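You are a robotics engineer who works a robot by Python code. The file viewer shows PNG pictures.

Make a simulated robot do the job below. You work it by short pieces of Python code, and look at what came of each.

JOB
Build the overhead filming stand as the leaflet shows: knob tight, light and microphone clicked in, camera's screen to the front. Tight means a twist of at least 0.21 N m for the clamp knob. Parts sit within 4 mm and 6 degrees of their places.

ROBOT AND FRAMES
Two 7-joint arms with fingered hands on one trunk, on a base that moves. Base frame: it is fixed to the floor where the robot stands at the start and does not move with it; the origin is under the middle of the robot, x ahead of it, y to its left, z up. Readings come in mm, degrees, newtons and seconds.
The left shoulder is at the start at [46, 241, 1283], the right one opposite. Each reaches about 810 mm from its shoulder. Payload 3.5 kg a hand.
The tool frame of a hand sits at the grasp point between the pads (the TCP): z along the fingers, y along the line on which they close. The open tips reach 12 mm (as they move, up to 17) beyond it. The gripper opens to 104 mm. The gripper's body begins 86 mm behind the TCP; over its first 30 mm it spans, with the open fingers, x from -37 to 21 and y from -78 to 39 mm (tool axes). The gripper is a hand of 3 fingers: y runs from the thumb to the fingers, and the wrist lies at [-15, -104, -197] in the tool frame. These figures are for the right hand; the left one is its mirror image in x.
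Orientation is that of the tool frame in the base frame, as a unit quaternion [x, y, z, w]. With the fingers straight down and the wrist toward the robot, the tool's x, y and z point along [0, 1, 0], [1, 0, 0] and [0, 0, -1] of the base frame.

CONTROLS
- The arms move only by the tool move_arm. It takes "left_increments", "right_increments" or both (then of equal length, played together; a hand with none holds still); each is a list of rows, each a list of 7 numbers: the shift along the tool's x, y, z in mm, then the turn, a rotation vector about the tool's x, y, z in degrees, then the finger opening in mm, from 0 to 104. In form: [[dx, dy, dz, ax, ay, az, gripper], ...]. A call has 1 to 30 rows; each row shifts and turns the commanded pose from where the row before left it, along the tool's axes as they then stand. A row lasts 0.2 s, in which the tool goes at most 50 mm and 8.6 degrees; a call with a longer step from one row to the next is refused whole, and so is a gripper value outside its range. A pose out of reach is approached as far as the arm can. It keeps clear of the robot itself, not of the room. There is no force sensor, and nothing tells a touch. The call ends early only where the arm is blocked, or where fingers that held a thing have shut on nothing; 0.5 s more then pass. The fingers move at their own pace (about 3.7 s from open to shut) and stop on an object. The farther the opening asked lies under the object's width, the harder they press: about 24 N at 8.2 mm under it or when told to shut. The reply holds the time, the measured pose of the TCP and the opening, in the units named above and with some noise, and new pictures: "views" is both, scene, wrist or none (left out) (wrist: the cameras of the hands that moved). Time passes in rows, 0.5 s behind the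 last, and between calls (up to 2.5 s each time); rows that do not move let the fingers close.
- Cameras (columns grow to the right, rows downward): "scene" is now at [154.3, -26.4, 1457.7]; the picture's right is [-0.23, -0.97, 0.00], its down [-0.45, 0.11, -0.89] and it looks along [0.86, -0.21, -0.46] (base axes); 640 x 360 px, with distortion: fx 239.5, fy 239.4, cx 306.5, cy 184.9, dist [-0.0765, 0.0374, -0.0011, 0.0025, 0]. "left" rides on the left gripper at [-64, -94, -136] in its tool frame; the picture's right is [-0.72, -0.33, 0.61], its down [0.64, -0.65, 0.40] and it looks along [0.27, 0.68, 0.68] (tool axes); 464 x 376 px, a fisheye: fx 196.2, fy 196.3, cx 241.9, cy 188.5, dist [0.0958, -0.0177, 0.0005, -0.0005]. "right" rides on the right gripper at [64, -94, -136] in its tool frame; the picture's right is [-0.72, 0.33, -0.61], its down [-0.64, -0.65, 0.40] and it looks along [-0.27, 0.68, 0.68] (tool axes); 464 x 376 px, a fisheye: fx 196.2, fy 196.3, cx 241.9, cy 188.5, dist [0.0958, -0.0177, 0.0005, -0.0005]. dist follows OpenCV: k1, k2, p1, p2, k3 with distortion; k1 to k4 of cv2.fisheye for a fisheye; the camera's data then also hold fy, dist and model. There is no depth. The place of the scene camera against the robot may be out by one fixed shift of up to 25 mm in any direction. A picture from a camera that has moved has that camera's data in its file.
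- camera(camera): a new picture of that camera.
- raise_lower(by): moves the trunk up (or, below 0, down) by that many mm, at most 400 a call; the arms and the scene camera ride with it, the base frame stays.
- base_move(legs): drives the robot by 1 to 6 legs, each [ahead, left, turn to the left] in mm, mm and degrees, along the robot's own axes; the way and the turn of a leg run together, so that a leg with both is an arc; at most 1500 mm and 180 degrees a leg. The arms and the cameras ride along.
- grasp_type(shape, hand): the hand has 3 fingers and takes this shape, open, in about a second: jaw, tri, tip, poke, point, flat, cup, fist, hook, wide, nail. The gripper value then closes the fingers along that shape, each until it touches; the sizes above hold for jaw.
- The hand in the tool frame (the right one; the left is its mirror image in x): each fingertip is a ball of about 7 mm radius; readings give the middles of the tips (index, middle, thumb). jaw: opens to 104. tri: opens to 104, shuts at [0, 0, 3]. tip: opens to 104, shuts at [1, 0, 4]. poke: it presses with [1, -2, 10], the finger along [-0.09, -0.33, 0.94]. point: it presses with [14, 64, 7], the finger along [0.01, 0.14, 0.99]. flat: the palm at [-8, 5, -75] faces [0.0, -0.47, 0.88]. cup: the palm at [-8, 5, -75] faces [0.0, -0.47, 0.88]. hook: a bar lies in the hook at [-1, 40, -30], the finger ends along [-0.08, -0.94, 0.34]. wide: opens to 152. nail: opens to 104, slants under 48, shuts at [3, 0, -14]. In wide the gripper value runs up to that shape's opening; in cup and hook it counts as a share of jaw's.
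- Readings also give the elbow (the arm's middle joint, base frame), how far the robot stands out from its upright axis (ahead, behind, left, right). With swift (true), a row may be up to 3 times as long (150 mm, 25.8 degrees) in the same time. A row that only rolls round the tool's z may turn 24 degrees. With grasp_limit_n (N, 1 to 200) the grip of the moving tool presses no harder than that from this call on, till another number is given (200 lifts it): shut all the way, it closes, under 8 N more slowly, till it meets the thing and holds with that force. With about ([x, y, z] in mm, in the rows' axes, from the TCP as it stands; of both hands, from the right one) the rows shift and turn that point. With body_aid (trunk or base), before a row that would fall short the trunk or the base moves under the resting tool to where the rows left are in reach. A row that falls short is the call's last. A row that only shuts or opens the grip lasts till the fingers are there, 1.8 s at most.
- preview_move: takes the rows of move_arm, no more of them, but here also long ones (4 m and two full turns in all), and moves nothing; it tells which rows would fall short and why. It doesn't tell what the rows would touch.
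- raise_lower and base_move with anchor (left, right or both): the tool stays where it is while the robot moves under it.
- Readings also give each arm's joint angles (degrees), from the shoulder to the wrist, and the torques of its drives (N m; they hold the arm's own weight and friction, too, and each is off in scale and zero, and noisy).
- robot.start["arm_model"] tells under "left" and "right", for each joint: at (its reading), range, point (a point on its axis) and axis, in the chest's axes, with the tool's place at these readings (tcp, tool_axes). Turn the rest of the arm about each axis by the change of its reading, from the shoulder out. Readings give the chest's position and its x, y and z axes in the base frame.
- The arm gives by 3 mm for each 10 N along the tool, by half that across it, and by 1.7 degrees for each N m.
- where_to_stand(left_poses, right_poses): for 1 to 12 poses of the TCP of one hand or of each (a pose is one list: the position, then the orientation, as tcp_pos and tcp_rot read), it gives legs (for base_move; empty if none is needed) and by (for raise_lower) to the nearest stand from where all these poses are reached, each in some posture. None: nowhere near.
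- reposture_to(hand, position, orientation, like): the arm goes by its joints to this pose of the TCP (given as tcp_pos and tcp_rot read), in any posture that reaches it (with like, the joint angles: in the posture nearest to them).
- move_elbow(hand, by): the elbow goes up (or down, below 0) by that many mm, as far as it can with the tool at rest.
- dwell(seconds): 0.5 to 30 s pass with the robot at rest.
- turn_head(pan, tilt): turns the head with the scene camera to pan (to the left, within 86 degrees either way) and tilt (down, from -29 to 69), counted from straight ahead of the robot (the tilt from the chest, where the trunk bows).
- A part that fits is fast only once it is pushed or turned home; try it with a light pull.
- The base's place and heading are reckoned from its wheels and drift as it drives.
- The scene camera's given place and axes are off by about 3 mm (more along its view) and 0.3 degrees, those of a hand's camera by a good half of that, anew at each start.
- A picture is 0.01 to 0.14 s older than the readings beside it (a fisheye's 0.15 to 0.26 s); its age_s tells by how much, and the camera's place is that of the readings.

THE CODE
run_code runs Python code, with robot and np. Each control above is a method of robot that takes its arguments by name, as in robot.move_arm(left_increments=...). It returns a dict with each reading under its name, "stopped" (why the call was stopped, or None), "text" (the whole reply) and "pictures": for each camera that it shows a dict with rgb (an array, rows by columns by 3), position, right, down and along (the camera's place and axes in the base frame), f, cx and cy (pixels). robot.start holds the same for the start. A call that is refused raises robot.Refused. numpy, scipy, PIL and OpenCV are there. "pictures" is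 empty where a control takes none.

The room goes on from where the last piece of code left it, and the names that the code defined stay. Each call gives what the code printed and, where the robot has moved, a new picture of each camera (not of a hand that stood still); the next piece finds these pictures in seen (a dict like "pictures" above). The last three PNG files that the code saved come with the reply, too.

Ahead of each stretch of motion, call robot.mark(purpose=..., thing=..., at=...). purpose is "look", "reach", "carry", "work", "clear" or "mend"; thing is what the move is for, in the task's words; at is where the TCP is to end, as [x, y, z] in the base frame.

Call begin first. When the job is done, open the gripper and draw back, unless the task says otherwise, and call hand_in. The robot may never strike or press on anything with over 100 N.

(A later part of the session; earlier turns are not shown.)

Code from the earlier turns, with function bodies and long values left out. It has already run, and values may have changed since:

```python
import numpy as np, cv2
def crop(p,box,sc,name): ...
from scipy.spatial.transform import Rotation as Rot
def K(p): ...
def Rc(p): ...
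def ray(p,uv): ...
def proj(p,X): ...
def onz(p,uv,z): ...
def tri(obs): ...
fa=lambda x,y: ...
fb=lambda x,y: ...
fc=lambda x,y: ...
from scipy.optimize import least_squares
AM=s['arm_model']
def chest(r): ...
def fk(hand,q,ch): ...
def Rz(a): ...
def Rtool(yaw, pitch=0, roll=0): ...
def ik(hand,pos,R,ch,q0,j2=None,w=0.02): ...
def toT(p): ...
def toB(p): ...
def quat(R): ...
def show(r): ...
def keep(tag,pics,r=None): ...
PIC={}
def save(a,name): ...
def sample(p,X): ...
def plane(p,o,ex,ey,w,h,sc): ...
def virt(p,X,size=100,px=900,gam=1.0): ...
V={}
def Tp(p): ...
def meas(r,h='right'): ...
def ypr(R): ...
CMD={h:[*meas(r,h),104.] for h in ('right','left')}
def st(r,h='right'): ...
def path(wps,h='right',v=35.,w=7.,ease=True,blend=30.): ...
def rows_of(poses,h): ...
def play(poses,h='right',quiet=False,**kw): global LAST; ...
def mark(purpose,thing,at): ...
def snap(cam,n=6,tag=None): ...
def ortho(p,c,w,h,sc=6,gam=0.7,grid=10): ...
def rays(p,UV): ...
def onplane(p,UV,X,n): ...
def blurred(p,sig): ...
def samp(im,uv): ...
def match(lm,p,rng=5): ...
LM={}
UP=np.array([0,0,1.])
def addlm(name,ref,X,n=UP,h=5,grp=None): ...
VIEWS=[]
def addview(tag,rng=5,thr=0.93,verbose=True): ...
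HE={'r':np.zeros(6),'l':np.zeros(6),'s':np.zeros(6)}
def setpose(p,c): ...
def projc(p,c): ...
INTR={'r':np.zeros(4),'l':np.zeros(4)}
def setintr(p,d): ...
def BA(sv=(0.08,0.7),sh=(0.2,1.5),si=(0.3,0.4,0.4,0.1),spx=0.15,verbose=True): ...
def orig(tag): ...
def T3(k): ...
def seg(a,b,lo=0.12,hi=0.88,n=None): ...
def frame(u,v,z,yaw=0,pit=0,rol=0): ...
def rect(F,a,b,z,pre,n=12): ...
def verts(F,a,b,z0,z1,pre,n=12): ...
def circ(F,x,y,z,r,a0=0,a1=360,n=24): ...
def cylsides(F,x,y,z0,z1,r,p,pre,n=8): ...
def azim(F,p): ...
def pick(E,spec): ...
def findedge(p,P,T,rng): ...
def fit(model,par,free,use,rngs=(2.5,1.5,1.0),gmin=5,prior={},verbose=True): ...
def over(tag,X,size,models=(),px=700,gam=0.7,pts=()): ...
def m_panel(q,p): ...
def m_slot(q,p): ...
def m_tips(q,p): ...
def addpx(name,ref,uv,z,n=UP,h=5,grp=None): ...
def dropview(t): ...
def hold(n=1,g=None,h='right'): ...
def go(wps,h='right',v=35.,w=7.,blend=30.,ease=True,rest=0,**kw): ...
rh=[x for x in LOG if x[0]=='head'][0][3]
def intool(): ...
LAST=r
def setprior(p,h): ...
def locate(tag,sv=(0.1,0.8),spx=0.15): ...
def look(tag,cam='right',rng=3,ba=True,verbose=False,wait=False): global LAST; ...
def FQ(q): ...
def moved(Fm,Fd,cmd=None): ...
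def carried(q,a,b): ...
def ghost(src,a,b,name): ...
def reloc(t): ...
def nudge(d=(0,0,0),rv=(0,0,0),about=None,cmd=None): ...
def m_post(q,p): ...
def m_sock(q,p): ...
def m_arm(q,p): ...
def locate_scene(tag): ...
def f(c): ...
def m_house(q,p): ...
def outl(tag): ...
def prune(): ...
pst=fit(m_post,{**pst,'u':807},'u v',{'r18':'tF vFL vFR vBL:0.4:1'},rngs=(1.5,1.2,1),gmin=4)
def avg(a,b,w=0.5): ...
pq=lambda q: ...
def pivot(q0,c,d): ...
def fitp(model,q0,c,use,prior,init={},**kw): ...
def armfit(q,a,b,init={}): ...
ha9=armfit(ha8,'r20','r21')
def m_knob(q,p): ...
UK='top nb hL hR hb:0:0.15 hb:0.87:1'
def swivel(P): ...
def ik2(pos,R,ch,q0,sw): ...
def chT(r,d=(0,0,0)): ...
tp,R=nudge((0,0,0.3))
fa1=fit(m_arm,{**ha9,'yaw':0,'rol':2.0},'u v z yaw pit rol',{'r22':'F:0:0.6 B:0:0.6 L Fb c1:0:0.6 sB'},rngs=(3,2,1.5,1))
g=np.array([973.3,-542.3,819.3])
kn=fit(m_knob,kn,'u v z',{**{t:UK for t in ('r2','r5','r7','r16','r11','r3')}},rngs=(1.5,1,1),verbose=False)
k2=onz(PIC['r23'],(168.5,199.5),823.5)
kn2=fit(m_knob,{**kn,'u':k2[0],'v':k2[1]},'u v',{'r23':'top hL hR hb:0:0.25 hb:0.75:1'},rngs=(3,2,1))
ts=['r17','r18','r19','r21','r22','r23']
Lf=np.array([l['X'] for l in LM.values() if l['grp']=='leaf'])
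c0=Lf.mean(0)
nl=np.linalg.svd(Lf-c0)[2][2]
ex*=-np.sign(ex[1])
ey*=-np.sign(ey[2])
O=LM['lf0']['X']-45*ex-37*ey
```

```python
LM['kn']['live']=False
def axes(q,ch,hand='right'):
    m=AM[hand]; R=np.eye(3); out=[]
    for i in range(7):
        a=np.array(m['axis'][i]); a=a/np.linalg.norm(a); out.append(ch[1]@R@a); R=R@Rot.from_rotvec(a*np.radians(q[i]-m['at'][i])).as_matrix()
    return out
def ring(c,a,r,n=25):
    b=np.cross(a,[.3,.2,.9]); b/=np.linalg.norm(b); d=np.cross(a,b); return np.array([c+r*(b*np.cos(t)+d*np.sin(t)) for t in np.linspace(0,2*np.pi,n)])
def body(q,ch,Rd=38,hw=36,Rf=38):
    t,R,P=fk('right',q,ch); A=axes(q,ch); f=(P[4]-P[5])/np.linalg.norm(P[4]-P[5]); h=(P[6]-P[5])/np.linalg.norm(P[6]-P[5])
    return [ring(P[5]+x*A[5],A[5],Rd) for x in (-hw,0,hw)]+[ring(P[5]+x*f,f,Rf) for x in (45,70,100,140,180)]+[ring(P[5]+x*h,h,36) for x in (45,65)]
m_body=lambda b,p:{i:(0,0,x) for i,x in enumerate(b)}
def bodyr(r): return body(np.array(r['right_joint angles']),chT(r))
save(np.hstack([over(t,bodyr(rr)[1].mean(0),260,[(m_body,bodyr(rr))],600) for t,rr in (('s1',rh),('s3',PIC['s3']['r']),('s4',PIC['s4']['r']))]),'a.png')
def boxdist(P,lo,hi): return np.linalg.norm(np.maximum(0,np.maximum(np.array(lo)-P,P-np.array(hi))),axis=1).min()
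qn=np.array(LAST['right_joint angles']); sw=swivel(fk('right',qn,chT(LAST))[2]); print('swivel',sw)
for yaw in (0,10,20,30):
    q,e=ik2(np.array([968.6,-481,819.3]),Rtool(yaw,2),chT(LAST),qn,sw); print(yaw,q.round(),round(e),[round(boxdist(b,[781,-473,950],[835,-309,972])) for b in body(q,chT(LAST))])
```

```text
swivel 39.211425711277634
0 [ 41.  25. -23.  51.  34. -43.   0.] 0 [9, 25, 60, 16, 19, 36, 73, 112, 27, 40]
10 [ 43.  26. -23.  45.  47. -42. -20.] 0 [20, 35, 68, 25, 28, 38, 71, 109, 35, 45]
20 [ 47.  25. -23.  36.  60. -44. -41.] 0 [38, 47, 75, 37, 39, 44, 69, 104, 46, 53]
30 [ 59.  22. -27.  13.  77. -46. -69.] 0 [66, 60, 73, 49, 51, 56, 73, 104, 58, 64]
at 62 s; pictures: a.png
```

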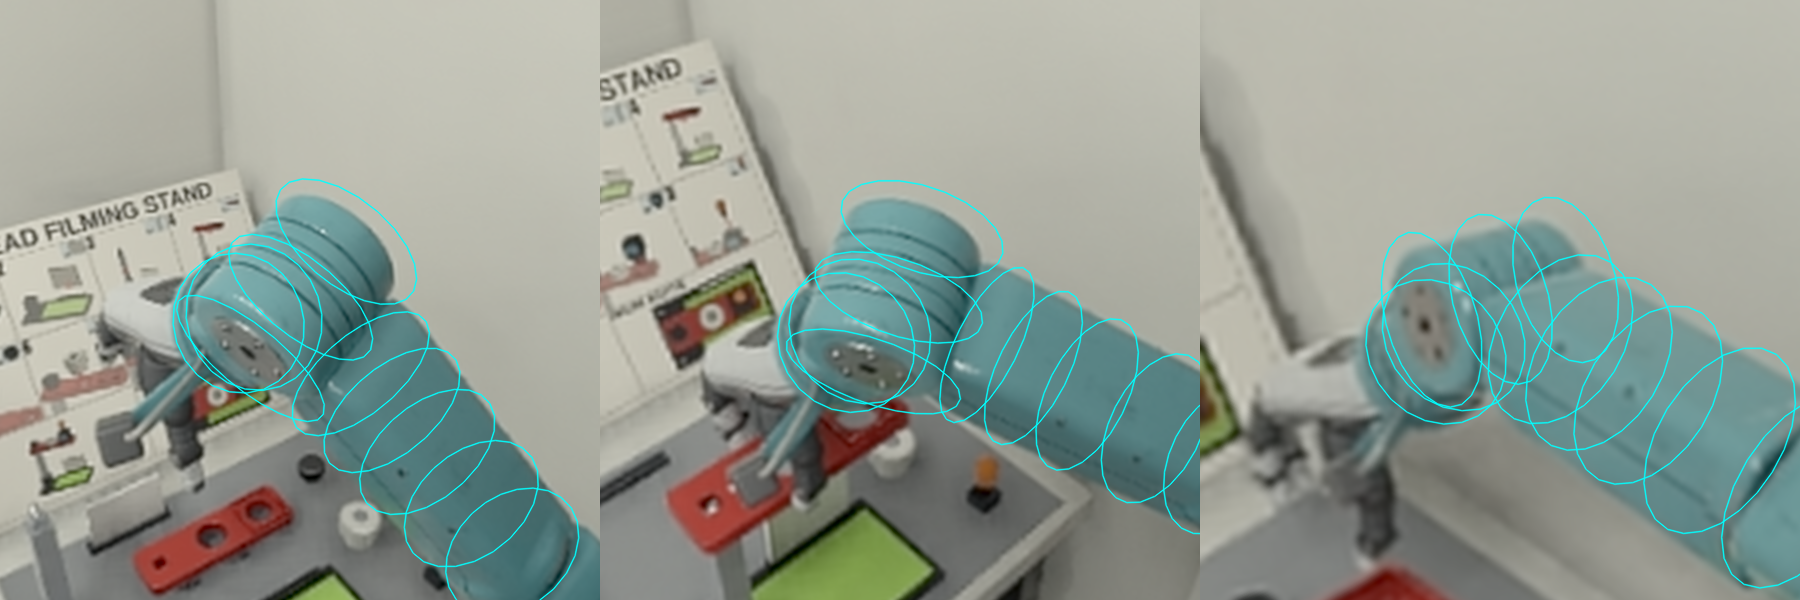

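```python
RCT=Rot.from_matrix([PIC[t]['Rt'].T@Rc(PIC[t]) for t in VIEWS if t[0]=='r']).mean().as_matrix()
def vtool(tag,off=(-65,96.7,138.7)):
    p=PIC[tag]; R=Rc(p)@RCT.T; return p['position']+R@np.array(off,float),R
def aim(tag,X,off=(-65,96.7,138.7)): return PIC[tag]['cmd'][0]+np.array(X,float)-vtool(tag,off)[0]
G=np.array([kn2['u'],kn2['v'],816.7]); tp=aim('r23',G); print(tp, vtool('r23')[0])
mark('reach','clamp knob',tp)
r=go([(tp+[0,-1,24],Rtool(3,2),52),(tp+[0,-0.5,0],None,50)],v=25,blend=6)
p=look('r24',wait=True)
kn2=fit(m_knob,kn2,'u v',{'r24':'top:0.45:1 hL hb:0:0.15 nb:0:0.6'},rngs=(3,2,1)); print(vtool('r24')[0])
save(np.hstack([over('r24',G,90,[(m_knob,kn2),(m_tips,0)],900)]),'a.png')
```

```text
[ 967.07 -482.62  819.35] [ 974.79 -541.74  844.65]
stop: None t 63.3 tcp [ 965.8 -483.1  819.6] ypr [ 2.8  2.2 -0.1] err [-1.3 -0.   0.3] open 49.8 tips [[6.3, 32.0, 3.5], [-10.9, 31.6, 4.6], [0.4, -33.0, 3.3]]
   q [39.8, 25.6, -21.4, 51.3, 36.6, -43.1, -5.7] tau [13.71, 5.18, 2.26, 3.16, 0.26, 0.67, 0.0] elbow [ 583. -483. 1073.] out [678.0, 240.0, 327.0, 437.0] chestz 1285.8
HE [-0.18  0.27 -0.02 -0.71  0.5   0.37] [0.09 0.1  0.08 1.16 1.13 1.14] [-0.16 -0.09 -0.1   0.08 -0.16 -0.84] intr {'r': array([-0.08, -0.22, -0.07,  0.01]), 'l': array([-0.04,  0.04, -0.09, -0.06])} cost 97.4
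r24 15 rms 0.07 [ 0.08  0.01 -0.01 -0.36  0.5   0.64]
tcp [ 966.07 -483.    819.8 ] cam in tool [  65.19  -95.13 -134.31]
   r24 top -0.38/0.33(8) hL 0.13/0.13(6) hb 0.05/0.09(3) nb -0.22/0.22(8)
u=969.21(0.15) v=-481.53(0.10)
[ 968.11 -482.62  815.66]
at 64 s; pictures: scene, right, a.png
```

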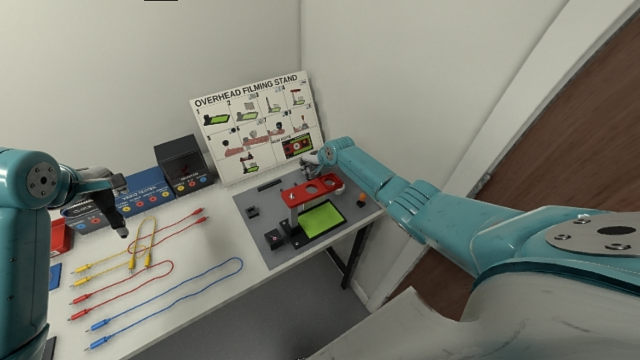

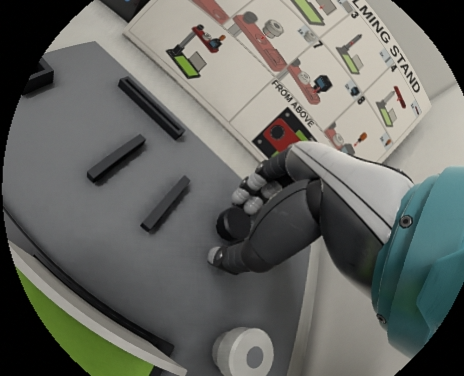

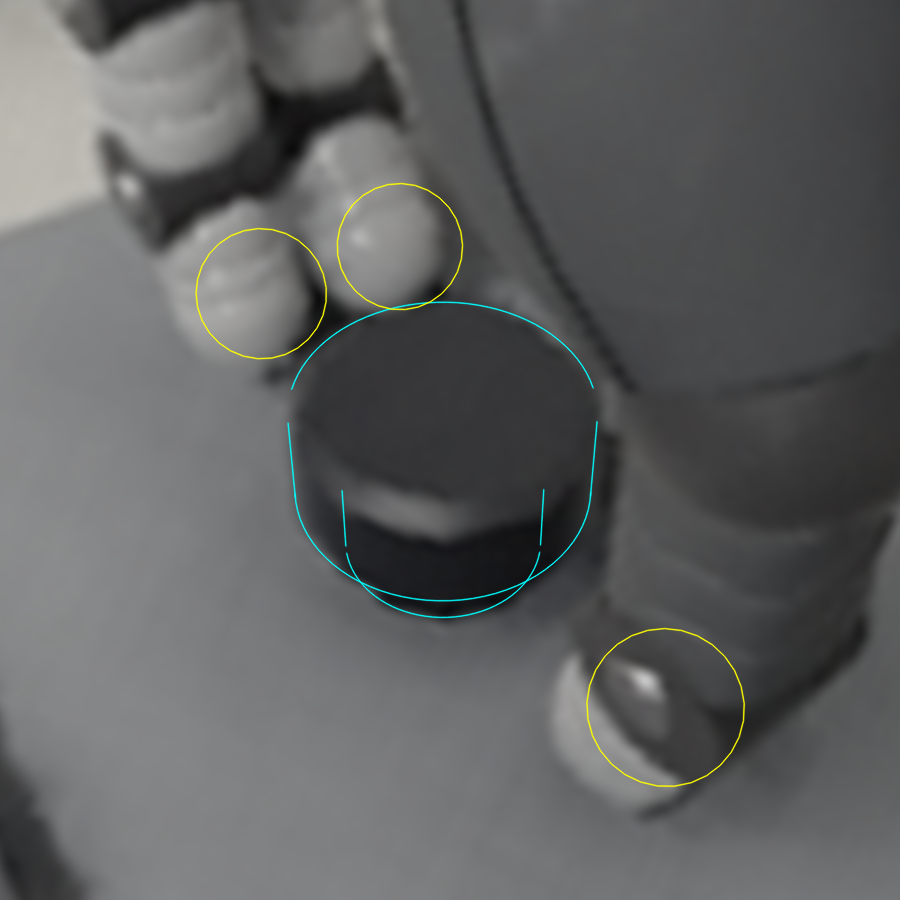

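```python
tp,R=nudge((0.7,0.8,0.8))
r=play([(tp,R,44),(tp,R,19),(tp,R,19)])
mark('carry','clamp knob',[807,-328,1008])
r=go([(tp+[0,0,40],R,None)],v=16)
p=look('r25',wait=True); pl=look('l6','left',ba=False)
hk=carried({**kn2,'yaw':0},'r24','r25')
save(np.hstack([over('r25',FQ(hk)(0,0,-8),70,m,700,0.6) for m in ([],[(m_knob,hk),(m_tips,0)])]),'a.png')
```

```text
stop: None t 65.6 tcp [ 966.1 -482.7  819.3] ypr [ 2.8  2.2 -0.1] err [-1.7 -0.4 -0.8] open 22.3 tips [[6.1, 17.4, 3.4], [-10.5, 17.8, 4.7], [0.7, -19.4, 2.7]]
   q [39.9, 25.6, -21.5, 51.4, 36.4, -43.3, -5.5] tau [13.18, 5.68, 2.34, 3.36, 0.2, 0.56, 0.06] elbow [ 581. -483. 1076.] out [669.0, 240.0, 327.0, 436.0] chestz 1285.8
stop: None t 66.9 tcp [ 967.6 -482.7  859.2] ypr [ 2.8  2.2 -0.1] err [-0.1 -0.3 -0.9] open 22.7 tips [[6.1, 17.4, 3.4], [-11.3, 17.7, 4.3], [-0.7, -20.0, 3.0]]
   q [39.4, 28.2, -20.7, 60.7, 35.0, -50.7, -1.1] tau [13.52, 6.27, 2.7, 3.51, 0.15, 0.51, 0.13] elbow [ 580. -497. 1075.] out [670.0, 240.0, 327.0, 445.0] chestz 1285.8
HE [-0.18  0.26 -0.01 -0.67  0.44  0.41] [0.09 0.1  0.08 1.16 1.13 1.14] [-0.16 -0.1  -0.1   0.09 -0.17 -0.85] intr {'r': array([-0.1 , -0.24, -0.1 , -0.  ]), 'l': array([-0.04,  0.05, -0.08, -0.06])} cost 100.9
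r25 19 rms 0.04 [ 0.09 -0.03  0.03  0.22 -0.59 -0.59]
tcp [ 967.87 -482.62  859.4 ] cam in tool [  66.05  -95.1  -135.96]
l6 29 rms 0.13 [ 0.02 -0.02 -0.01  0.52 -0.13 -0.16]
tcp [ 888.78    8.72 1049.3 ] cam in tool [ -65.92  -95.36 -137.84]
at 67 s; pictures: scene, right, a.png
```

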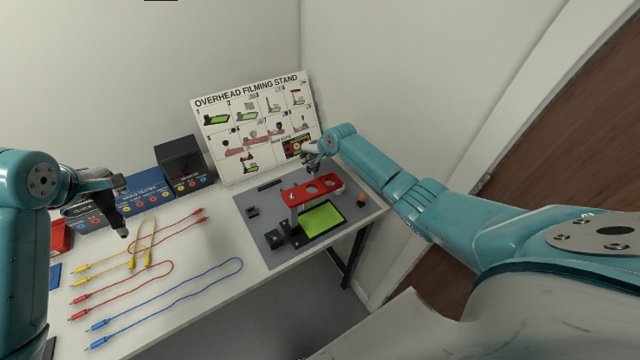

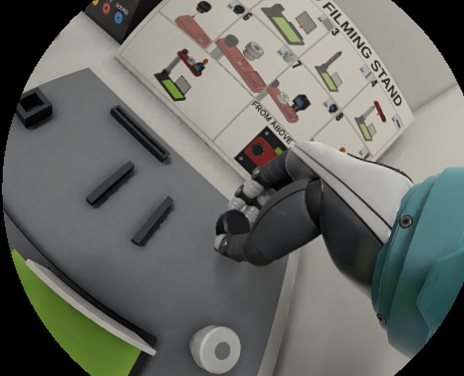

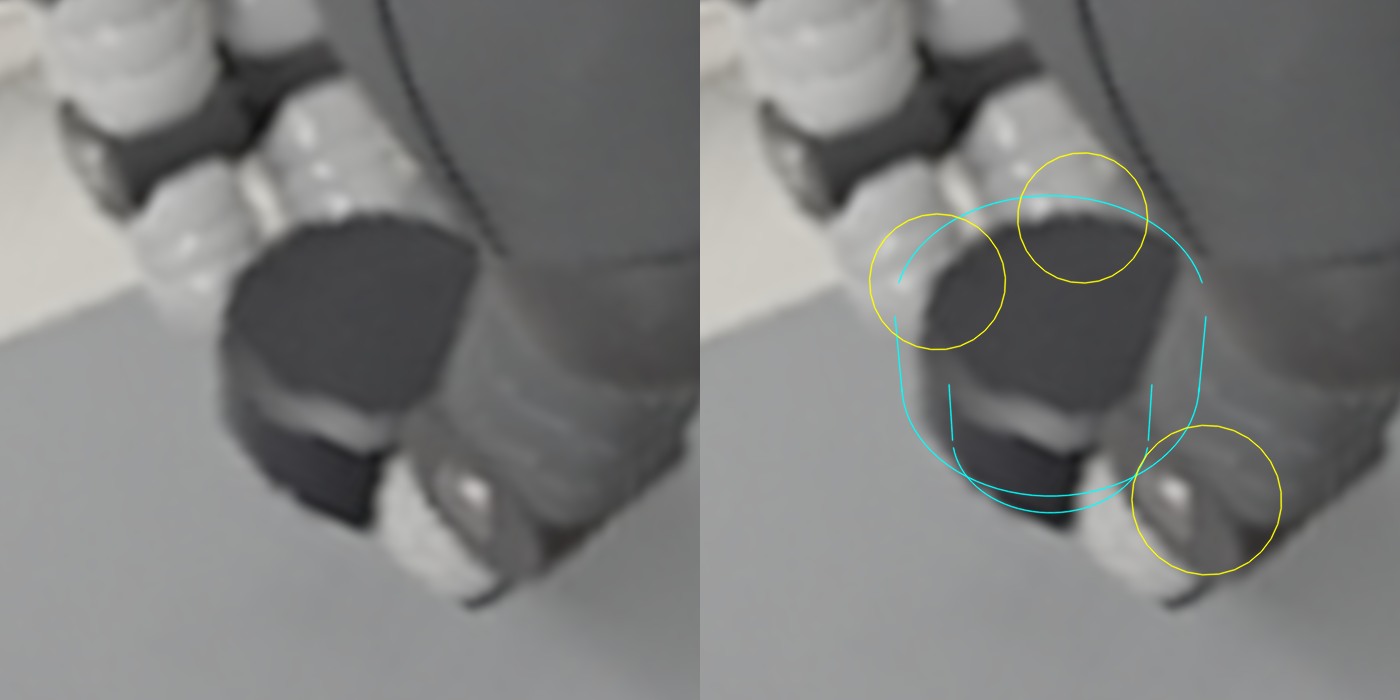

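```python
UKH='top:0.2:1 hL hb:0:0.2 nb:0.15:0.5'
def kfit(q0,t,init={}):
    q=fitp(m_knob,q0,FQ(q0)(0,0,-7),{t:UKH},dict(rx=2,ry=2,tx=3,ty=3,tz=0.4),init,rngs=(2,1.5,1)); pq(q); print('bottom',FQ(q)(0,0,-21.5)); return q
hk1=kfit(hk,'r25',dict(tx=-3.,ty=-0.6))
save(np.hstack([over('r25',FQ(hk)(0,0,-8),70,[(m_knob,hk1)],700,0.6)]),'a.png')
p0,R0_=meas(LAST); c0=[np.copy(x) for x in CMD['right']]
r=robot.raise_lower(by=80); LAST=r; st(r)
r=robot.base_move(legs=[[0,100,0]]); LAST=r; st(r); print(r['robot x, y, heading'],toT(r['chest position']),r['chest axes'])
for h in ('right','left'): CMD[h][:2]=meas(r,h)
```

```text
r25 top 0.15/0.24(13) hL -0.11/0.10(6) hb 0.08/0.21(4) nb 0.10/0.35(6)
rx=0.78(1.25) ry=-0.41(1.72) tx=-2.78(0.56) ty=-0.98(0.25) tz=-0.43(0.56)
{'u': 967.97, 'v': -481.25, 'z': 864.3, 'yaw': 0.02, 'pit': -0.39, 'rol': 0.81}
bottom [ 968.12 -480.95  842.81]
stop: None t 68.9 tcp [ 969.5 -481.9  939.1] ypr [ 3.   2.1 -0.1] err [ 1.7  0.5 79. ] open 23.2 tips [[7.4, 16.8, 2.8], [-11.2, 18.1, 4.3], [-0.7, -20.0, 3.0]]
   q [40.0, 24.5, -16.9, 54.6, 33.2, -50.2, -6.0] tau [13.21, 5.86, 2.33, 3.6, 0.17, 0.51, 0.1] elbow [ 579. -480. 1166.] out [670.0, 240.0, 303.0, 432.0] chestz 1365.0
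stop: None t 70.4 tcp [ 966.7 -380.7  940.7] ypr [ 2.7  2.2 -0.1] err [ -1.1 101.6  80.6] open 23.2 tips [[7.4, 16.8, 2.8], [-11.2, 18.1, 4.3], [-0.7, -20.0, 3.0]]
   q [40.0, 24.6, -16.9, 54.8, 33.2, -50.3, -5.9] tau [13.81, 5.14, 2.29, 3.59, 0.16, 0.56, 0.12] elbow [ 577. -380. 1161.] out [670.0, 240.0, 304.0, 432.0] chestz 1365.1
[346.7, 85.2, 16.9] [ 368.71  -18.93 1365.1 ] [[0.9559, 0.2916, -0.0357], [-0.2918, 0.9565, -0.0007], [0.0339, 0.0111, 0.9994]]
at 70 s; pictures: scene, right, left, a.png
```

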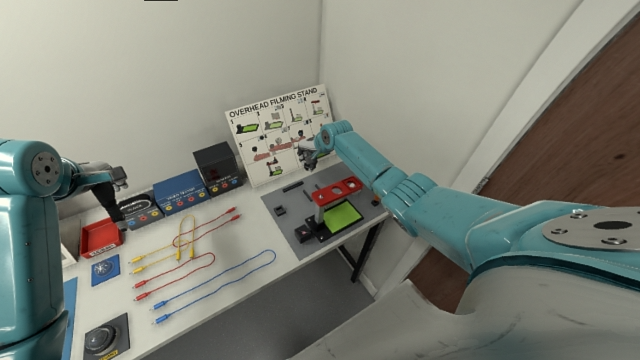

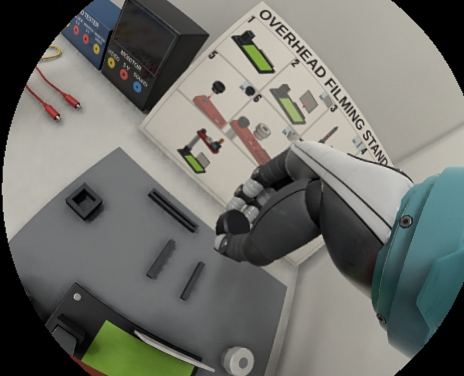

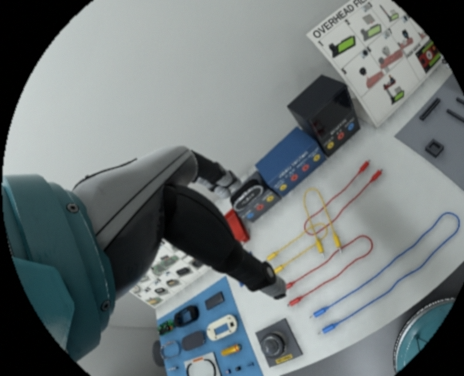

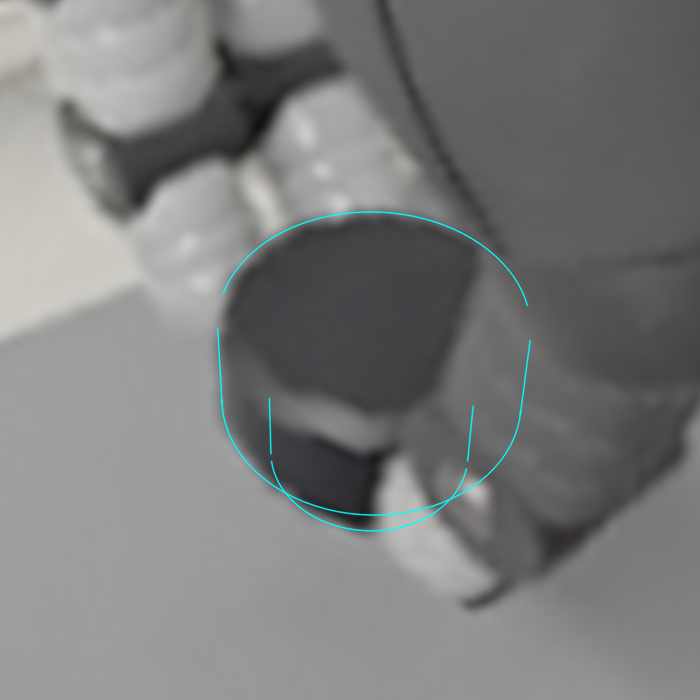

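```python
ODO=np.zeros(3)
def odo(pos,R,o=None):
    o=ODO if o is None else o; c=np.array([850,-350,0.]); D=Rz(o[2]); return c+D@(pos-c)+[o[0],o[1],0], D@R
_setprior=setprior
def setprior(p,h): _setprior(p,h); p['pos0'],p['R0']=odo(p['pos0'],p['R0'])
def locate(tag,sv=(0.1,0.8),spx=0.15):
    p=PIC[tag]
    for it in range(3):
        ks=[k for k in LM if tag in LM[k]['obs'] and 'sd' in LM[k]]; X=np.array([LM[k]['X'] for k in ks]).reshape(-1,3); uv=np.array([LM[k]['obs'][tag] for k in ks]).reshape(-1,2)
        def f(c):
            setpose(p,c+HE[tag[0]]); return np.r_[(proj(p,X)-uv).ravel()/spx,c/np.repeat(sv,3)]
        sol=least_squares(f,np.zeros(6),loss='soft_l1'); f(sol.x); p['c']=sol.x
        bad=[k for k,e in zip(ks,np.hypot(*(proj(p,X)-uv).T)) if e>0.6 and LM[k]['ref']!=tag]
        if not bad: break
        for k in bad: LM[k]['obs'].pop(tag)
    print(tag,len(ks),'rms %.2f'%(spx*np.sqrt((sol.fun[:-6]**2).mean())),sol.x,ks if len(ks)<14 else '')
obs={}
for tag,cam in (('r26','right'),('l7','left')):
    p=snap(cam,6,tag); p['pos0']=p['position'].copy(); p['R0']=Rc(p); setprior(p,cam[0]); setpose(p,HE[cam[0]]); setintr(p,INTR[cam[0]])
    addview(tag,8,verbose=False); locate(tag,(0.7,6)); addview(tag,2,verbose=False); locate(tag,(0.7,6))
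    ks=[k for k in LM if tag in LM[k]['obs'] and 'sd' in LM[k]]; obs[tag]=(np.array([LM[k]['X'] for k in ks]),np.array([LM[k]['obs'][tag] for k in ks]),p['pos0'].copy(),p['R0'].copy()); dropview(tag)
def f(x):
    e=[x[:3]/[8,8,1]]
    for i,(t,(X,uv,p0,R0)) in enumerate(obs.items()):
        p=PIC[t]; p['pos0'],p['R0']=odo(p0,R0,x[:3]); c=x[3+6*i:9+6*i]; setpose(p,c+HE[t[0]]); e+=[(proj(p,X)-uv).ravel()/.15,c/np.repeat([.08,.7],3)]
    return np.concatenate(e)
sol=least_squares(f,np.zeros(15)); f(sol.x); ODO=sol.x[:3]; print('ODO',sol.x)
hk2=kfit(carried(hk1,'r25','r26'),'r26')
for yaw in (110,):
    Rk=Rz(yaw-ypr(CMD['right'][1])[0])
    tp,R=moved(FQ({**hk2,'yaw':0,'pit':hk2['pit']*.5,'rol':hk2['rol']*.5}),frame(807,-329,985.5+21.5+22,yaw-ypr(CMD['right'][1])[0])); print(tp,ypr(R))
    PP=path([([920,-365,1015],Rtool(40,2),None),(tp,R,None)],v=30,w=8,blend=20)
    print(len(PP),robot.preview_move(right_increments=rows_of(PP,'right'))['text'])
```

```text
r26 32 rms 0.04 [ 0.11 -0.    0.09  2.44  2.21  2.19] 
r26 32 rms 0.04 [ 0.1  -0.    0.09  2.42  2.19  2.18] 
l7 28 rms 0.18 [ 0.1  -0.24 -0.03  3.5  -1.23 -1.66] 
l7 27 rms 0.18 [ 0.07 -0.23 -0.03  3.36 -1.34 -1.8 ] 
ODO [ 0.67 -3.55  0.02  0.07  0.    0.1  -0.24  0.1   0.85  0.02 -0.09  0.07
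 -0.13  0.19 -0.56]
   r26 top 0.11/0.24(13) hL -0.13/0.14(6) hb 0.05/0.16(4) nb 0.10/0.34(6)
rx=-0.28(1.18) ry=0.12(1.64) tx=0.30(0.46) ty=0.06(0.21) tz=-0.25(0.45)
{'u': 968.13, 'v': -384.39, 'z': 944.13, 'yaw': -0.09, 'pit': -0.25, 'rol': 0.62}
bottom [ 968.23 -384.16  922.64]
[ 803.93 -331.48 1025.55] [110.01   2.05  -0.45]
15 every row is in reach
right fingertips at the last pose, as now bent (base frame): [[851.0, -69.0, 1023.0], [864.0, -57.0, 1022.0], [879.0, -94.0, 1022.0]]
at 70 s; pictures: scene
```

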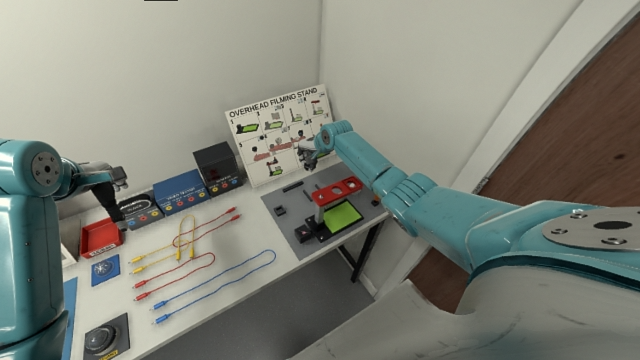

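```python
OV=np.array([ODO[0],ODO[1],0.])
def moved(Fm,Fd,cmd=None):
    cmd=cmd or CMD['right']; D=Fd.R@Fm.R.T; return Fd.o+D@(cmd[0]+OV-Fm.o)-OV, D@cmd[1]
def nudge(d=(0,0,0),rv=(0,0,0),about=None,cmd=None):
    cmd=cmd or CMD['right']; D=Rot.from_rotvec(rv,degrees=True).as_matrix(); a=cmd[0] if about is None else np.array(about,float)-OV
    return a+D@(cmd[0]-a)+np.array(d,float), D@cmd[1]
# more landmarks on the left side
addpx('pl1','r11',(120,164),805,h=9); addpx('pl2','r11',(135,150),805,h=9); addpx('blue','r13',(68,200),803,h=11)
for i,uv in enumerate([(106.5,52),(116,62.5),(132.5,74.5),(148,87.5)]): addlm('vt%d'%i,'r11',onplane(PIC['r11'],uv,[1126,0,0],np.array([1,0,0.]))[0],[1,0,0],6)
addlm('phold','r13',[936.3,-245.8,809],h=14)
new=['pl1','pl2','blue','vt0','vt1','vt2','vt3','phold']
for rep in range(2):
    for t in VIEWS:
        for k in new:
            if LM[k]['ref']==t or (k=='phold' and (t[0]=='l' or int(t[1:])<13)): continue
            m=match(LM[k],PIC[t],3)
            if m and m[1]>0.93: LM[k]['obs'][t]=m[0]
    for k in new: LM[k]['X']=tri([(PIC[t],uv) for t,uv in LM[k]['obs'].items()])[0]
prune(); print({k:(LM[k]['X'],len(LM[k]['obs'])) for k in new})
yaw=110
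tp,R=moved(FQ({**hk2,'yaw':0,'pit':hk2['pit']*.5,'rol':hk2['rol']*.5}),frame(807,-329,985.5+21.5+16,yaw-ypr(CMD['right'][1])[0])); print(tp,ypr(R))
r=go([([920,-365,1018],Rtool(40,2),None),(tp,R,None)],v=30,w=8,blend=20)
p=look('r27',wait=True,ba=False)
hk3=kfit(carried(hk2,'r26','r27'),'r27')
pst2={**pst,'u':807,'v':-329,'H':20}
save(np.hstack([over('r27',[807,-329,990],90,m,800,0.6) for m in ([],[(m_knob,hk3),(m_arm,fa1),(m_post,pst2)])]),'a.png')
```

```text
pruned l1 pl2 [0.4, -0.3]
pruned l1 blue [-0.2, -0.5]
pruned r3 pl2 [-0.6, -0.1]
pruned r7 pl1 [-0.4, 0.0]
pruned r12 pl1 [-0.4, -0.2]
pruned r16 pl2 [0.6, 0.3]
pruned r17 pl2 [1.0, 0.6]
{'pl1': (array([989.8, -97.1, 806.6]), 10), 'pl2': (array([1026.4,  -95. ,  807.4]), 10), 'blue': (array([ 791.7, -150.1,  801. ]), 7), 'vt0': (array([1124.1,   98.7,  839.2]), 10), 'vt1': (array([1124.2,   66.7,  835. ]), 10), 'vt2': (array([1124.4,   19.7,  839.4]), 10), 'vt3': (array([1124.5,  -22.4,  840.7]), 13), 'phold': (array([ 936.3, -245.9,  809. ]), 5)}
[ 806.45 -326.23 1019.57] [110.01   2.05  -0.45]
stop: None t 73.8 tcp [ 805.8 -328.4 1019.9] ypr [110.1   2.2  -0.5] err [-0.7 -2.2  0.3] open 22.8 tips [[5.7, 18.4, 4.2], [-11.2, 18.1, 4.3], [0.0, -21.3, 2.9]]
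   q [46.0, 36.4, -28.3, 64.0, 84.3, -104.5, -98.4] tau [13.41, 5.46, 3.12, 2.3, 0.59, -0.23, 0.01] elbow [ 578. -431. 1202.] out [609.0, 240.0, 303.0, 482.0] chestz 1364.3
r27 15 rms 0.11 [ 0.02  0.06 -0.12  4.06  1.86  4.35] 
tcp [ 806.93 -327.7  1020.7 ] cam in tool [  60.27  -94.86 -133.91]
   r27 top 0.15/0.48(11) hL -0.12/0.03(6) hb 0.15/0.25(4) nb 0.05/0.18(5)
rx=0.76(1.98) ry=-1.70(1.30) tx=0.12(0.12) ty=-0.01(0.47) tz=-0.14(0.41)
{'u': 811.0, 'v': -325.55, 'z': 1023.31, 'yaw': 107.21, 'pit': -0.52, 'rol': -1.76}
bottom [ 811.58 -325.16 1001.82]
at 74 s; pictures: scene, right, a.png
```

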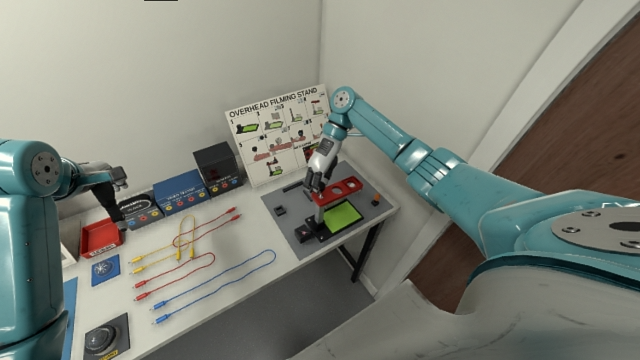

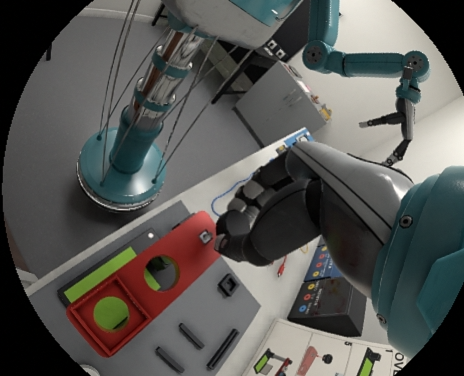

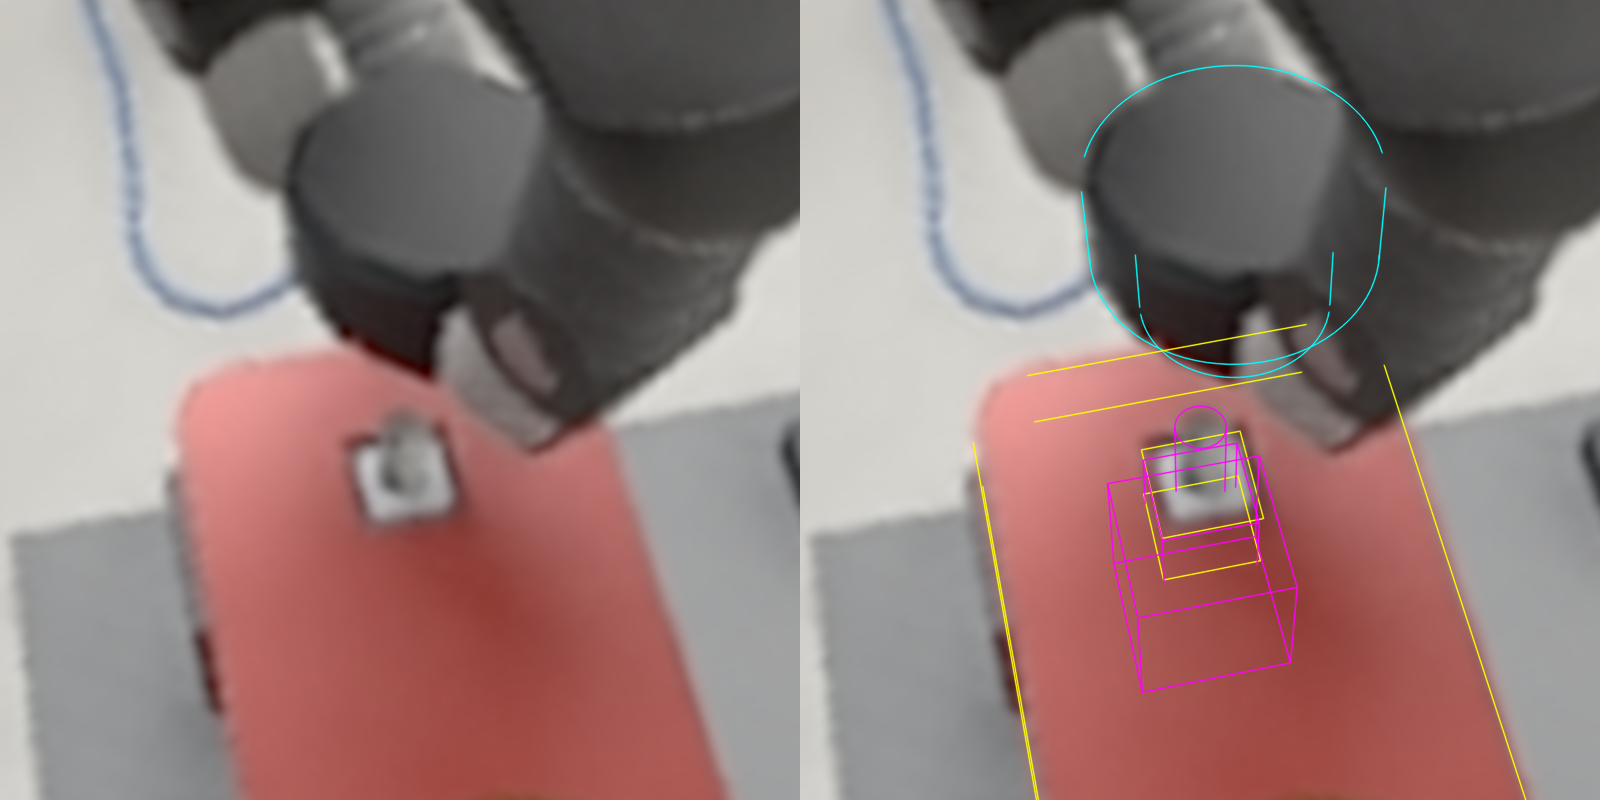

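```python
def incam(q,t):
    F=FQ(q); p=PIC[t]; return (q,Rc(p).T@(F.o-p['position']),Rc(p).T@F.R)
def outcam(c,t):
    q,o,R=c; p=PIC[t]; o=p['position']+Rc(p)@o; e=Rot.from_matrix(Rc(p)@R).as_euler('ZYX',degrees=True); return {**q,**dict(u=o[0],v=o[1],z=o[2],yaw=e[0],pit=e[1],rol=e[2])}
ck=incam(hk2,'r26'); ca=incam(fa1,'r22'); s0=LM['scr1']['X'].copy()
for t in ('r26','r27'): addview(t,2,verbose=False)
_BA=BA
def BA(verbose=False,**kw): return _BA(sh=(0.25,3),verbose=verbose,**kw)
BA(); prune(); BA(verbose=True)
SH=LM['scr1']['X']-s0; print('world shift',SH); intool()
fa2=fit(m_arm,outcam(ca,'r22'),'u v z yaw pit rol',{'r22':'F:0:0.6 B:0:0.6 L Fb c1:0:0.6 sB','r27':'F B:0.15:1 c1 c2 R L:0:0.3'},rngs=(2,1.5,1))
hk3=outcam(ck,'r27'); pq(hk3); print(FQ(hk3)(0,0,-21.5))
pst2={**pst,'u':fa2['u'],'v':fa2['v'],'z':pst['z']+SH[2],'H':20}
save(np.hstack([over(t,[807,-329,985],70,[(m_knob,hk3),(m_arm,fa2),(m_post,pst2)],800,0.6) for t in ('r22','r27')]),'a.png')
```

```text
HE [-0.14  0.19 -0.06  1.7   2.94  1.72] [0.08 0.08 0.07 1.17 0.9  1.24] [-0.11 -0.03 -0.15  2.24 -1.43 -1.37] intr {'r': array([-0.26, -0.4 , -0.39,  0.04]), 'l': array([ 0.07, -0.05, -0.09, -0.05])} cost 149.4
pruned l1 lg2 [0.0, 0.4]
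pruned l1 lg3 [-0.2, 0.4]
pruned r26 pl1 [0.1, 0.5]
pruned r26 pl2 [0.3, 0.5]
pruned r27 vt1 [0.1, 0.4]
r2 40 rms 0.05 [-0.03  0.03  0.04  0.34  0.46 -1.37] []
r1 48 rms 0.07 [-0.03  0.05  0.03 -0.09  0.2   0.56] []
l1 32 rms 0.11 [-0.01 -0.   -0.01  0.11 -0.07 -0.06] []
r3 31 rms 0.05 [-0.16 -0.19  0.01  1.93  0.49 -1.84] []
r4 27 rms 0.04 [ 0.06  0.02  0.    0.98 -0.12 -0.14] []
r5 27 rms 0.05 [ 0.05 -0.02  0.   -0.05  0.33  0.62] []
r7 31 rms 0.06 [ 0.04  0.05 -0.05  0.08  0.6  -0.  ] []
r8 33 rms 0.06 [-0.   -0.09 -0.08 -0.54 -0.01 -0.57] []
r9 30 rms 0.05 [-0.12 -0.02 -0.06  0.4  -0.17 -0.1 ] []
r11 28 rms 0.10 [-0.06 -0.03 -0.04 -0.53 -0.42 -0.14] []
r12 27 rms 0.06 [ 0.03 -0.02 -0.02 -0.08 -0.28  0.22] []
r13 44 rms 0.06 [-0.02  0.   -0.04  0.43 -0.14 -0.11] []
r14 44 rms 0.06 [ 0.03  0.02 -0.06  0.53 -0.01 -0.41] []
r16 28 rms 0.05 [-0.02  0.04 -0.02 -0.16  0.07  0.12] []
r17 28 rms 0.04 [-0.01  0.06  0.08  0.05 -0.78  0.05] []
r18 44 rms 0.06 [-0.03 -0.04  0.    0.07 -0.26 -0.38] []
r19 44 rms 0.05 [0.01 0.02 0.01 0.39 0.31 0.03] []
r22 42 rms 0.06 [-0.05  0.    0.12  0.47  0.54 -0.46] []
r23 11 rms 0.05 [-0.    0.03  0.06 -0.53 -0.4  -0.02] []
r24 15 rms 0.06 [ 0.03  0.02 -0.02 -0.35  0.69  0.53] []
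r25 19 rms 0.04 [ 0.07 -0.02  0.03  0.26 -0.48 -0.73] []
r26 35 rms 0.04 [ 0.06  0.01  0.1  -0.29  0.07  0.65] []
r27 19 rms 0.12 [ 0.01 -0.02 -0.05 -0.16  0.22  0.42] []
HE [-0.15  0.2  -0.06  1.78  3.    1.58] [0.08 0.08 0.07 1.17 0.9  1.24] [-0.11 -0.   -0.15  2.05 -1.3  -1.05] intr {'r': array([-0.22, -0.36, -0.31,  0.04]), 'l': array([ 0.01, -0.06,  0.  , -0.06])} cost 132.7
world shift [-0.39 -3.8  -0.32]
r2 given [  65.01  -94.93 -135.21] [-0.07 -0.03 -0.03] adj [  61.2   -96.35 -134.96] [-0.08 -0.25  0.16] tcp in cam [ -7.98  30.39 173.95] 0.234
r1 given [  65.42  -94.75 -136.69] [-0.03 -0.06  0.07] adj [  61.58  -94.83 -134.97] [-0.05 -0.3   0.26] tcp in cam [ -8.37  31.35 173.06] 0.237
l1 given [ -64.41  -94.59 -137.35] [ 0.   -0.   -0.09] adj [ -67.15  -95.16 -137.33] [ 0.04 -0.07 -0.27] tcp in cam [  4.83  35.93 176.38] 0.189
r3 given [  65.15  -94.57 -136.11] [-0.02 -0.02 -0.01] adj [  60.31  -95.81 -137.15] [ 0.21 -0.16  0.15] tcp in cam [ -9.4   30.52 174.95] 0.238
r4 given [  65.38  -94.63 -136.16] [-0.04 -0.05 -0.06] adj [  61.15  -94.63 -135.71] [-0.09 -0.26  0.05] tcp in cam [ -9.    32.01 173.22] 0.241
r5 given [  65.1   -94.35 -136.27] [-0.02  0.    0.  ] adj [  61.13  -94.45 -134.48] [-0.04 -0.19  0.1 ] tcp in cam [ -8.1   31.49 172.3 ] 0.228
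r7 given [  66.08  -94.67 -135.46] [-0.04 -0.03  0.03] adj [  62.    -95.33 -134.08] [-0.09 -0.29  0.13] tcp in cam [ -7.29  31.26 172.86] 0.234
r8 given [  64.8   -94.71 -135.84] [ 0.04  0.   -0.02] adj [  61.71  -95.57 -134.7 ] [ 0.12 -0.21  0.03] tcp in cam [ -7.15  30.96 173.43] 0.25
r9 given [  65.36  -94.12 -136.57] [-0.03 -0.03  0.02] adj [  61.58  -94.24 -135.76] [ 0.08 -0.32  0.18] tcp in cam [ -8.77  31.87 173.24] 0.237
r11 given [  65.46  -94.43 -136.2 ] [ 0.04  0.01 -0.03] adj [  62.51  -94.72 -134.94] [ 0.11 -0.24  0.09] tcp in cam [ -7.13  32.   173.24] 0.253
r12 given [  66.31  -94.11 -135.63] [-0.   -0.04  0.  ] adj [  62.86  -94.1  -134.34] [-0.01 -0.25  0.09] tcp in cam [ -6.95  32.65 172.46] 0.245
r13 given [  65.21  -94.64 -135.63] [ 0.05 -0.04 -0.04] adj [  61.38  -94.78 -134.83] [ 0.07 -0.3   0.08] tcp in cam [ -8.06  31.26 172.88] 0.234
r14 given [  65.69  -94.22 -136.  ] [ 0.03 -0.03 -0.  ] adj [  61.8   -94.62 -135.41] [ 0.02 -0.29  0.07] tcp in cam [ -8.24  31.98 173.25] 0.222
r16 given [  64.19  -94.82 -135.2 ] [-0.06 -0.07  0.05] adj [  60.59  -95.13 -133.8 ] [-0.07 -0.34  0.19] tcp in cam [ -8.31  30.17 172.18] 0.224
r17 given [  65.51  -94.1  -135.67] [-0.03 -0.07 -0.04] adj [  62.33  -93.84 -134.79] [-0.08 -0.27  0.18] tcp in cam [ -7.94  32.64 172.42] 0.251
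r18 given [  65.89  -94.4  -135.66] [-0.01 -0.09 -0.03] adj [  62.48  -94.77 -134.87] [ 0.04 -0.29  0.11] tcp in cam [ -7.35  32.   173.2 ] 0.224
r19 given [  65.3   -93.95 -135.33] [-0.08 -0.08  0.01] adj [  61.18  -94.3  -134.23] [-0.1  -0.29  0.15] tcp in cam [ -8.33  31.46 172.03] 0.247
r22 given [  66.27  -94.62 -136.05] [-0.09 -0.04 -0.02] adj [  62.08  -95.44 -135.23] [-0.09 -0.19  0.22] tcp in cam [ -7.74  31.64 173.75] 0.23
r23 given [  65.44  -93.79 -135.82] [-0.05 -0.02  0.03] adj [  62.45  -94.02 -134.47] [-0.09 -0.22  0.21] tcp in cam [ -7.53  32.48 172.37] 0.237
r24 given [  65.33  -94.81 -136.05] [-0.05 -0.01  0.03] adj [  61.37  -95.32 -133.99] [-0.08 -0.24  0.14] tcp in cam [ -7.57  30.85 172.62] 0.242
r25 given [  65.59  -94.93 -136.06] [-0.02 -0.05  0.02] adj [  62.27  -95.33 -135.71] [-0.07 -0.21  0.12] tcp in cam [ -7.85  32.13 174.04] 0.251
r26 given [  60.73  -94.55 -136.43] [ 0.01  0.01 -0.03] adj [  57.09  -94.54 -134.58] [-0.07 -0.12  0.14] tcp in cam [-10.96  28.94 171.33] 0.222
r27 given [  65.47  -97.72 -135.99] [ 0.01 -0.05  0.  ] adj [  61.7   -97.93 -134.32] [ 0.03 -0.29  0.08] tcp in cam [ -6.55  29.28 174.75] 0.235
   r22 F -0.09/0.11(18) B -0.18/0.19(18) L -0.41/0.08(12) Fb -0.22/0.14(30) c1 0.11/0.36(21) sB 0.20/0.07(4)
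   r27 F 0.07/0.15(30) B 0.25/0.10(26) c1 -0.00/0.43(27) c2 -0.44/0.32(34) R 0.19/0.08(12) L 0.71/0.08(4)
u=806.97(0.09) v=-332.77(0.07) z=973.24(0.25) yaw=0.95(0.07) pit=-1.09(0.28) rol=5.13(0.19)
{'u': 810.51, 'v': -329.03, 'z': 1023.48, 'yaw': 107.25, 'pit': -0.23, 'rol': 0.19}
[ 810.42 -328.97 1001.98]
at 74 s; pictures: a.png
```

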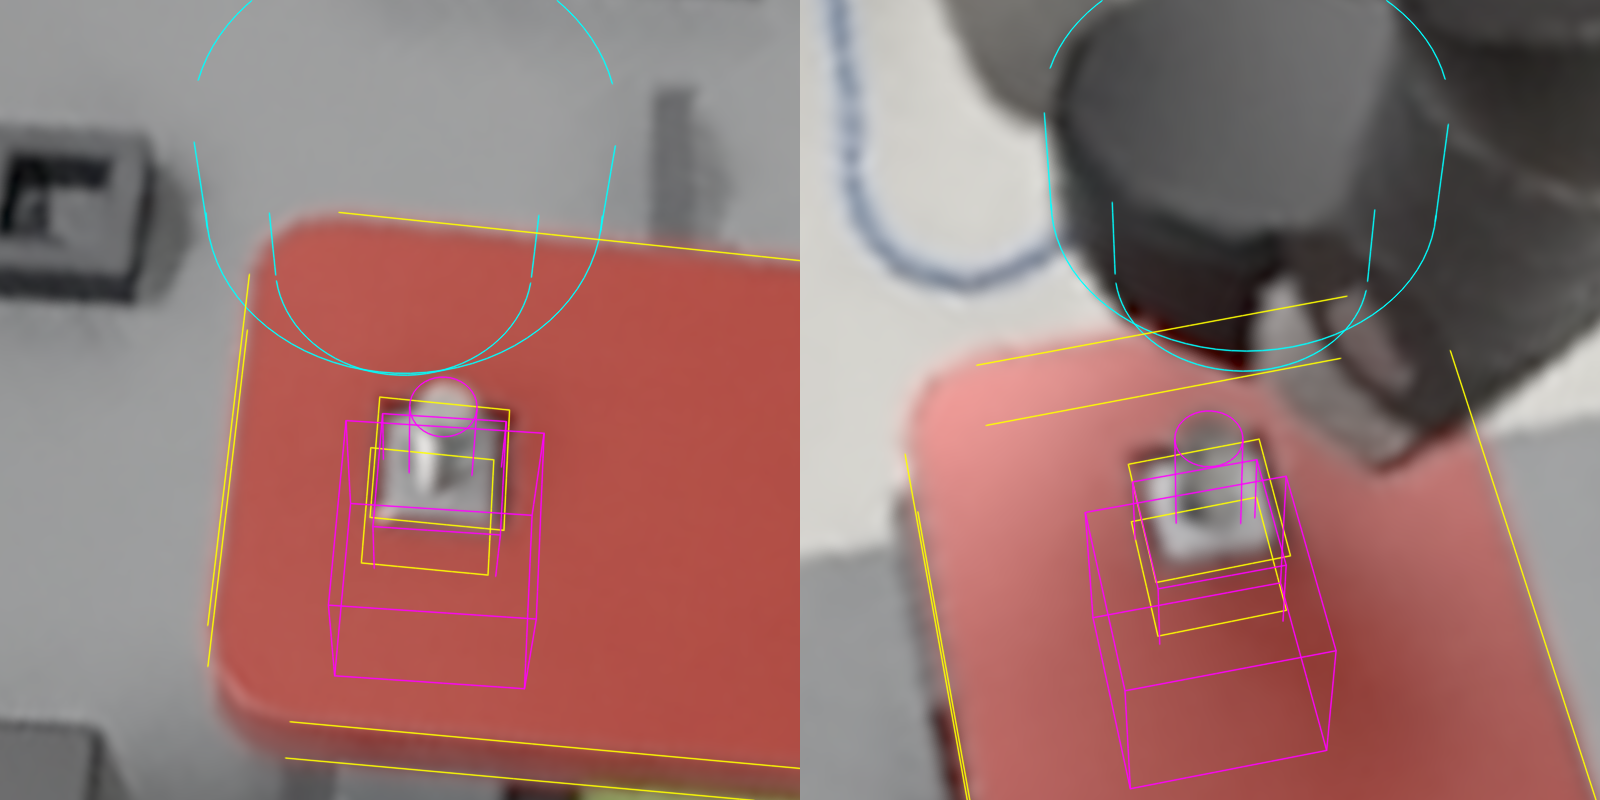

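```python
stud,e=tri([(V['r22_'],(443,406)),(V['r27_'],(408,446))]); print(stud,e, tri([(V['r22_'],(440,465)),(V['r27_'],(409,502))]))
b=FQ(hk3)(0,0,-21.5)
tp,R=nudge((stud[0]-b[0],stud[1]-b[1],stud[2]+2.5-b[2]))
r=go([(tp+[0,0,7],R,None),(tp,R,None)],v=6,blend=2)
p=look('r28',wait=True,ba=False)
hk4=outcam(ck,'r28'); print('pred bottom',FQ(hk4)(0,0,-21.5)); kfit(hk4,'r28')
pst2={**pst2,'u':stud[0],'v':stud[1]}
save(np.hstack([over('r28',stud,70,m,700,0.6) for m in ([],[(m_knob,hk4),(m_arm,fa2),(m_post,pst2)])]),'a.png')
```

```text
[ 807.1 -332.9  983.8] [[1.2, 2.8], [2.1, -2.3]] (array([ 806.8, -332.6,  973.7]), [[-1.5, -3.7], [-2.8, 2.9]])
stop: None t 75.3 tcp [ 803.7 -332.4 1003.4] ypr [109.8   2.3  -0.4] err [ 0.5 -2.3 -0.5] open 22.8 tips [[5.7, 18.4, 4.2], [-11.2, 18.1, 4.3], [0.0, -21.3, 2.9]]
   q [44.8, 36.3, -28.4, 62.4, 83.8, -103.2, -100.5] tau [12.36, 5.67, 3.06, 2.43, 0.5, -0.14, 0.04] elbow [ 574. -428. 1196.] out [609.0, 240.0, 303.0, 482.0] chestz 1364.3
r28 17 rms 0.12 [ 0.05  0.02 -0.02 -0.05 -0.07 -0.22] 
tcp [ 803.69 -332.34 1003.4 ] cam in tool [  61.79  -97.58 -134.87]
pred bottom [ 806.87 -333.13  985.39]
   r28 top 0.12/0.45(11) hL -0.18/0.07(5) hb 0.22/0.21(4) nb 0.07/0.33(5)
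rx=0.44(1.88) ry=-1.37(1.31) tx=0.34(0.13) ty=-0.09(0.47) tz=-0.15(0.41)
{'u': 807.14, 'v': -333.37, 'z': 1006.74, 'yaw': 107.16, 'pit': -0.31, 'rol': -1.26}
bottom [ 807.56 -333.12  985.25]
at 76 s; pictures: scene, right, a.png
```

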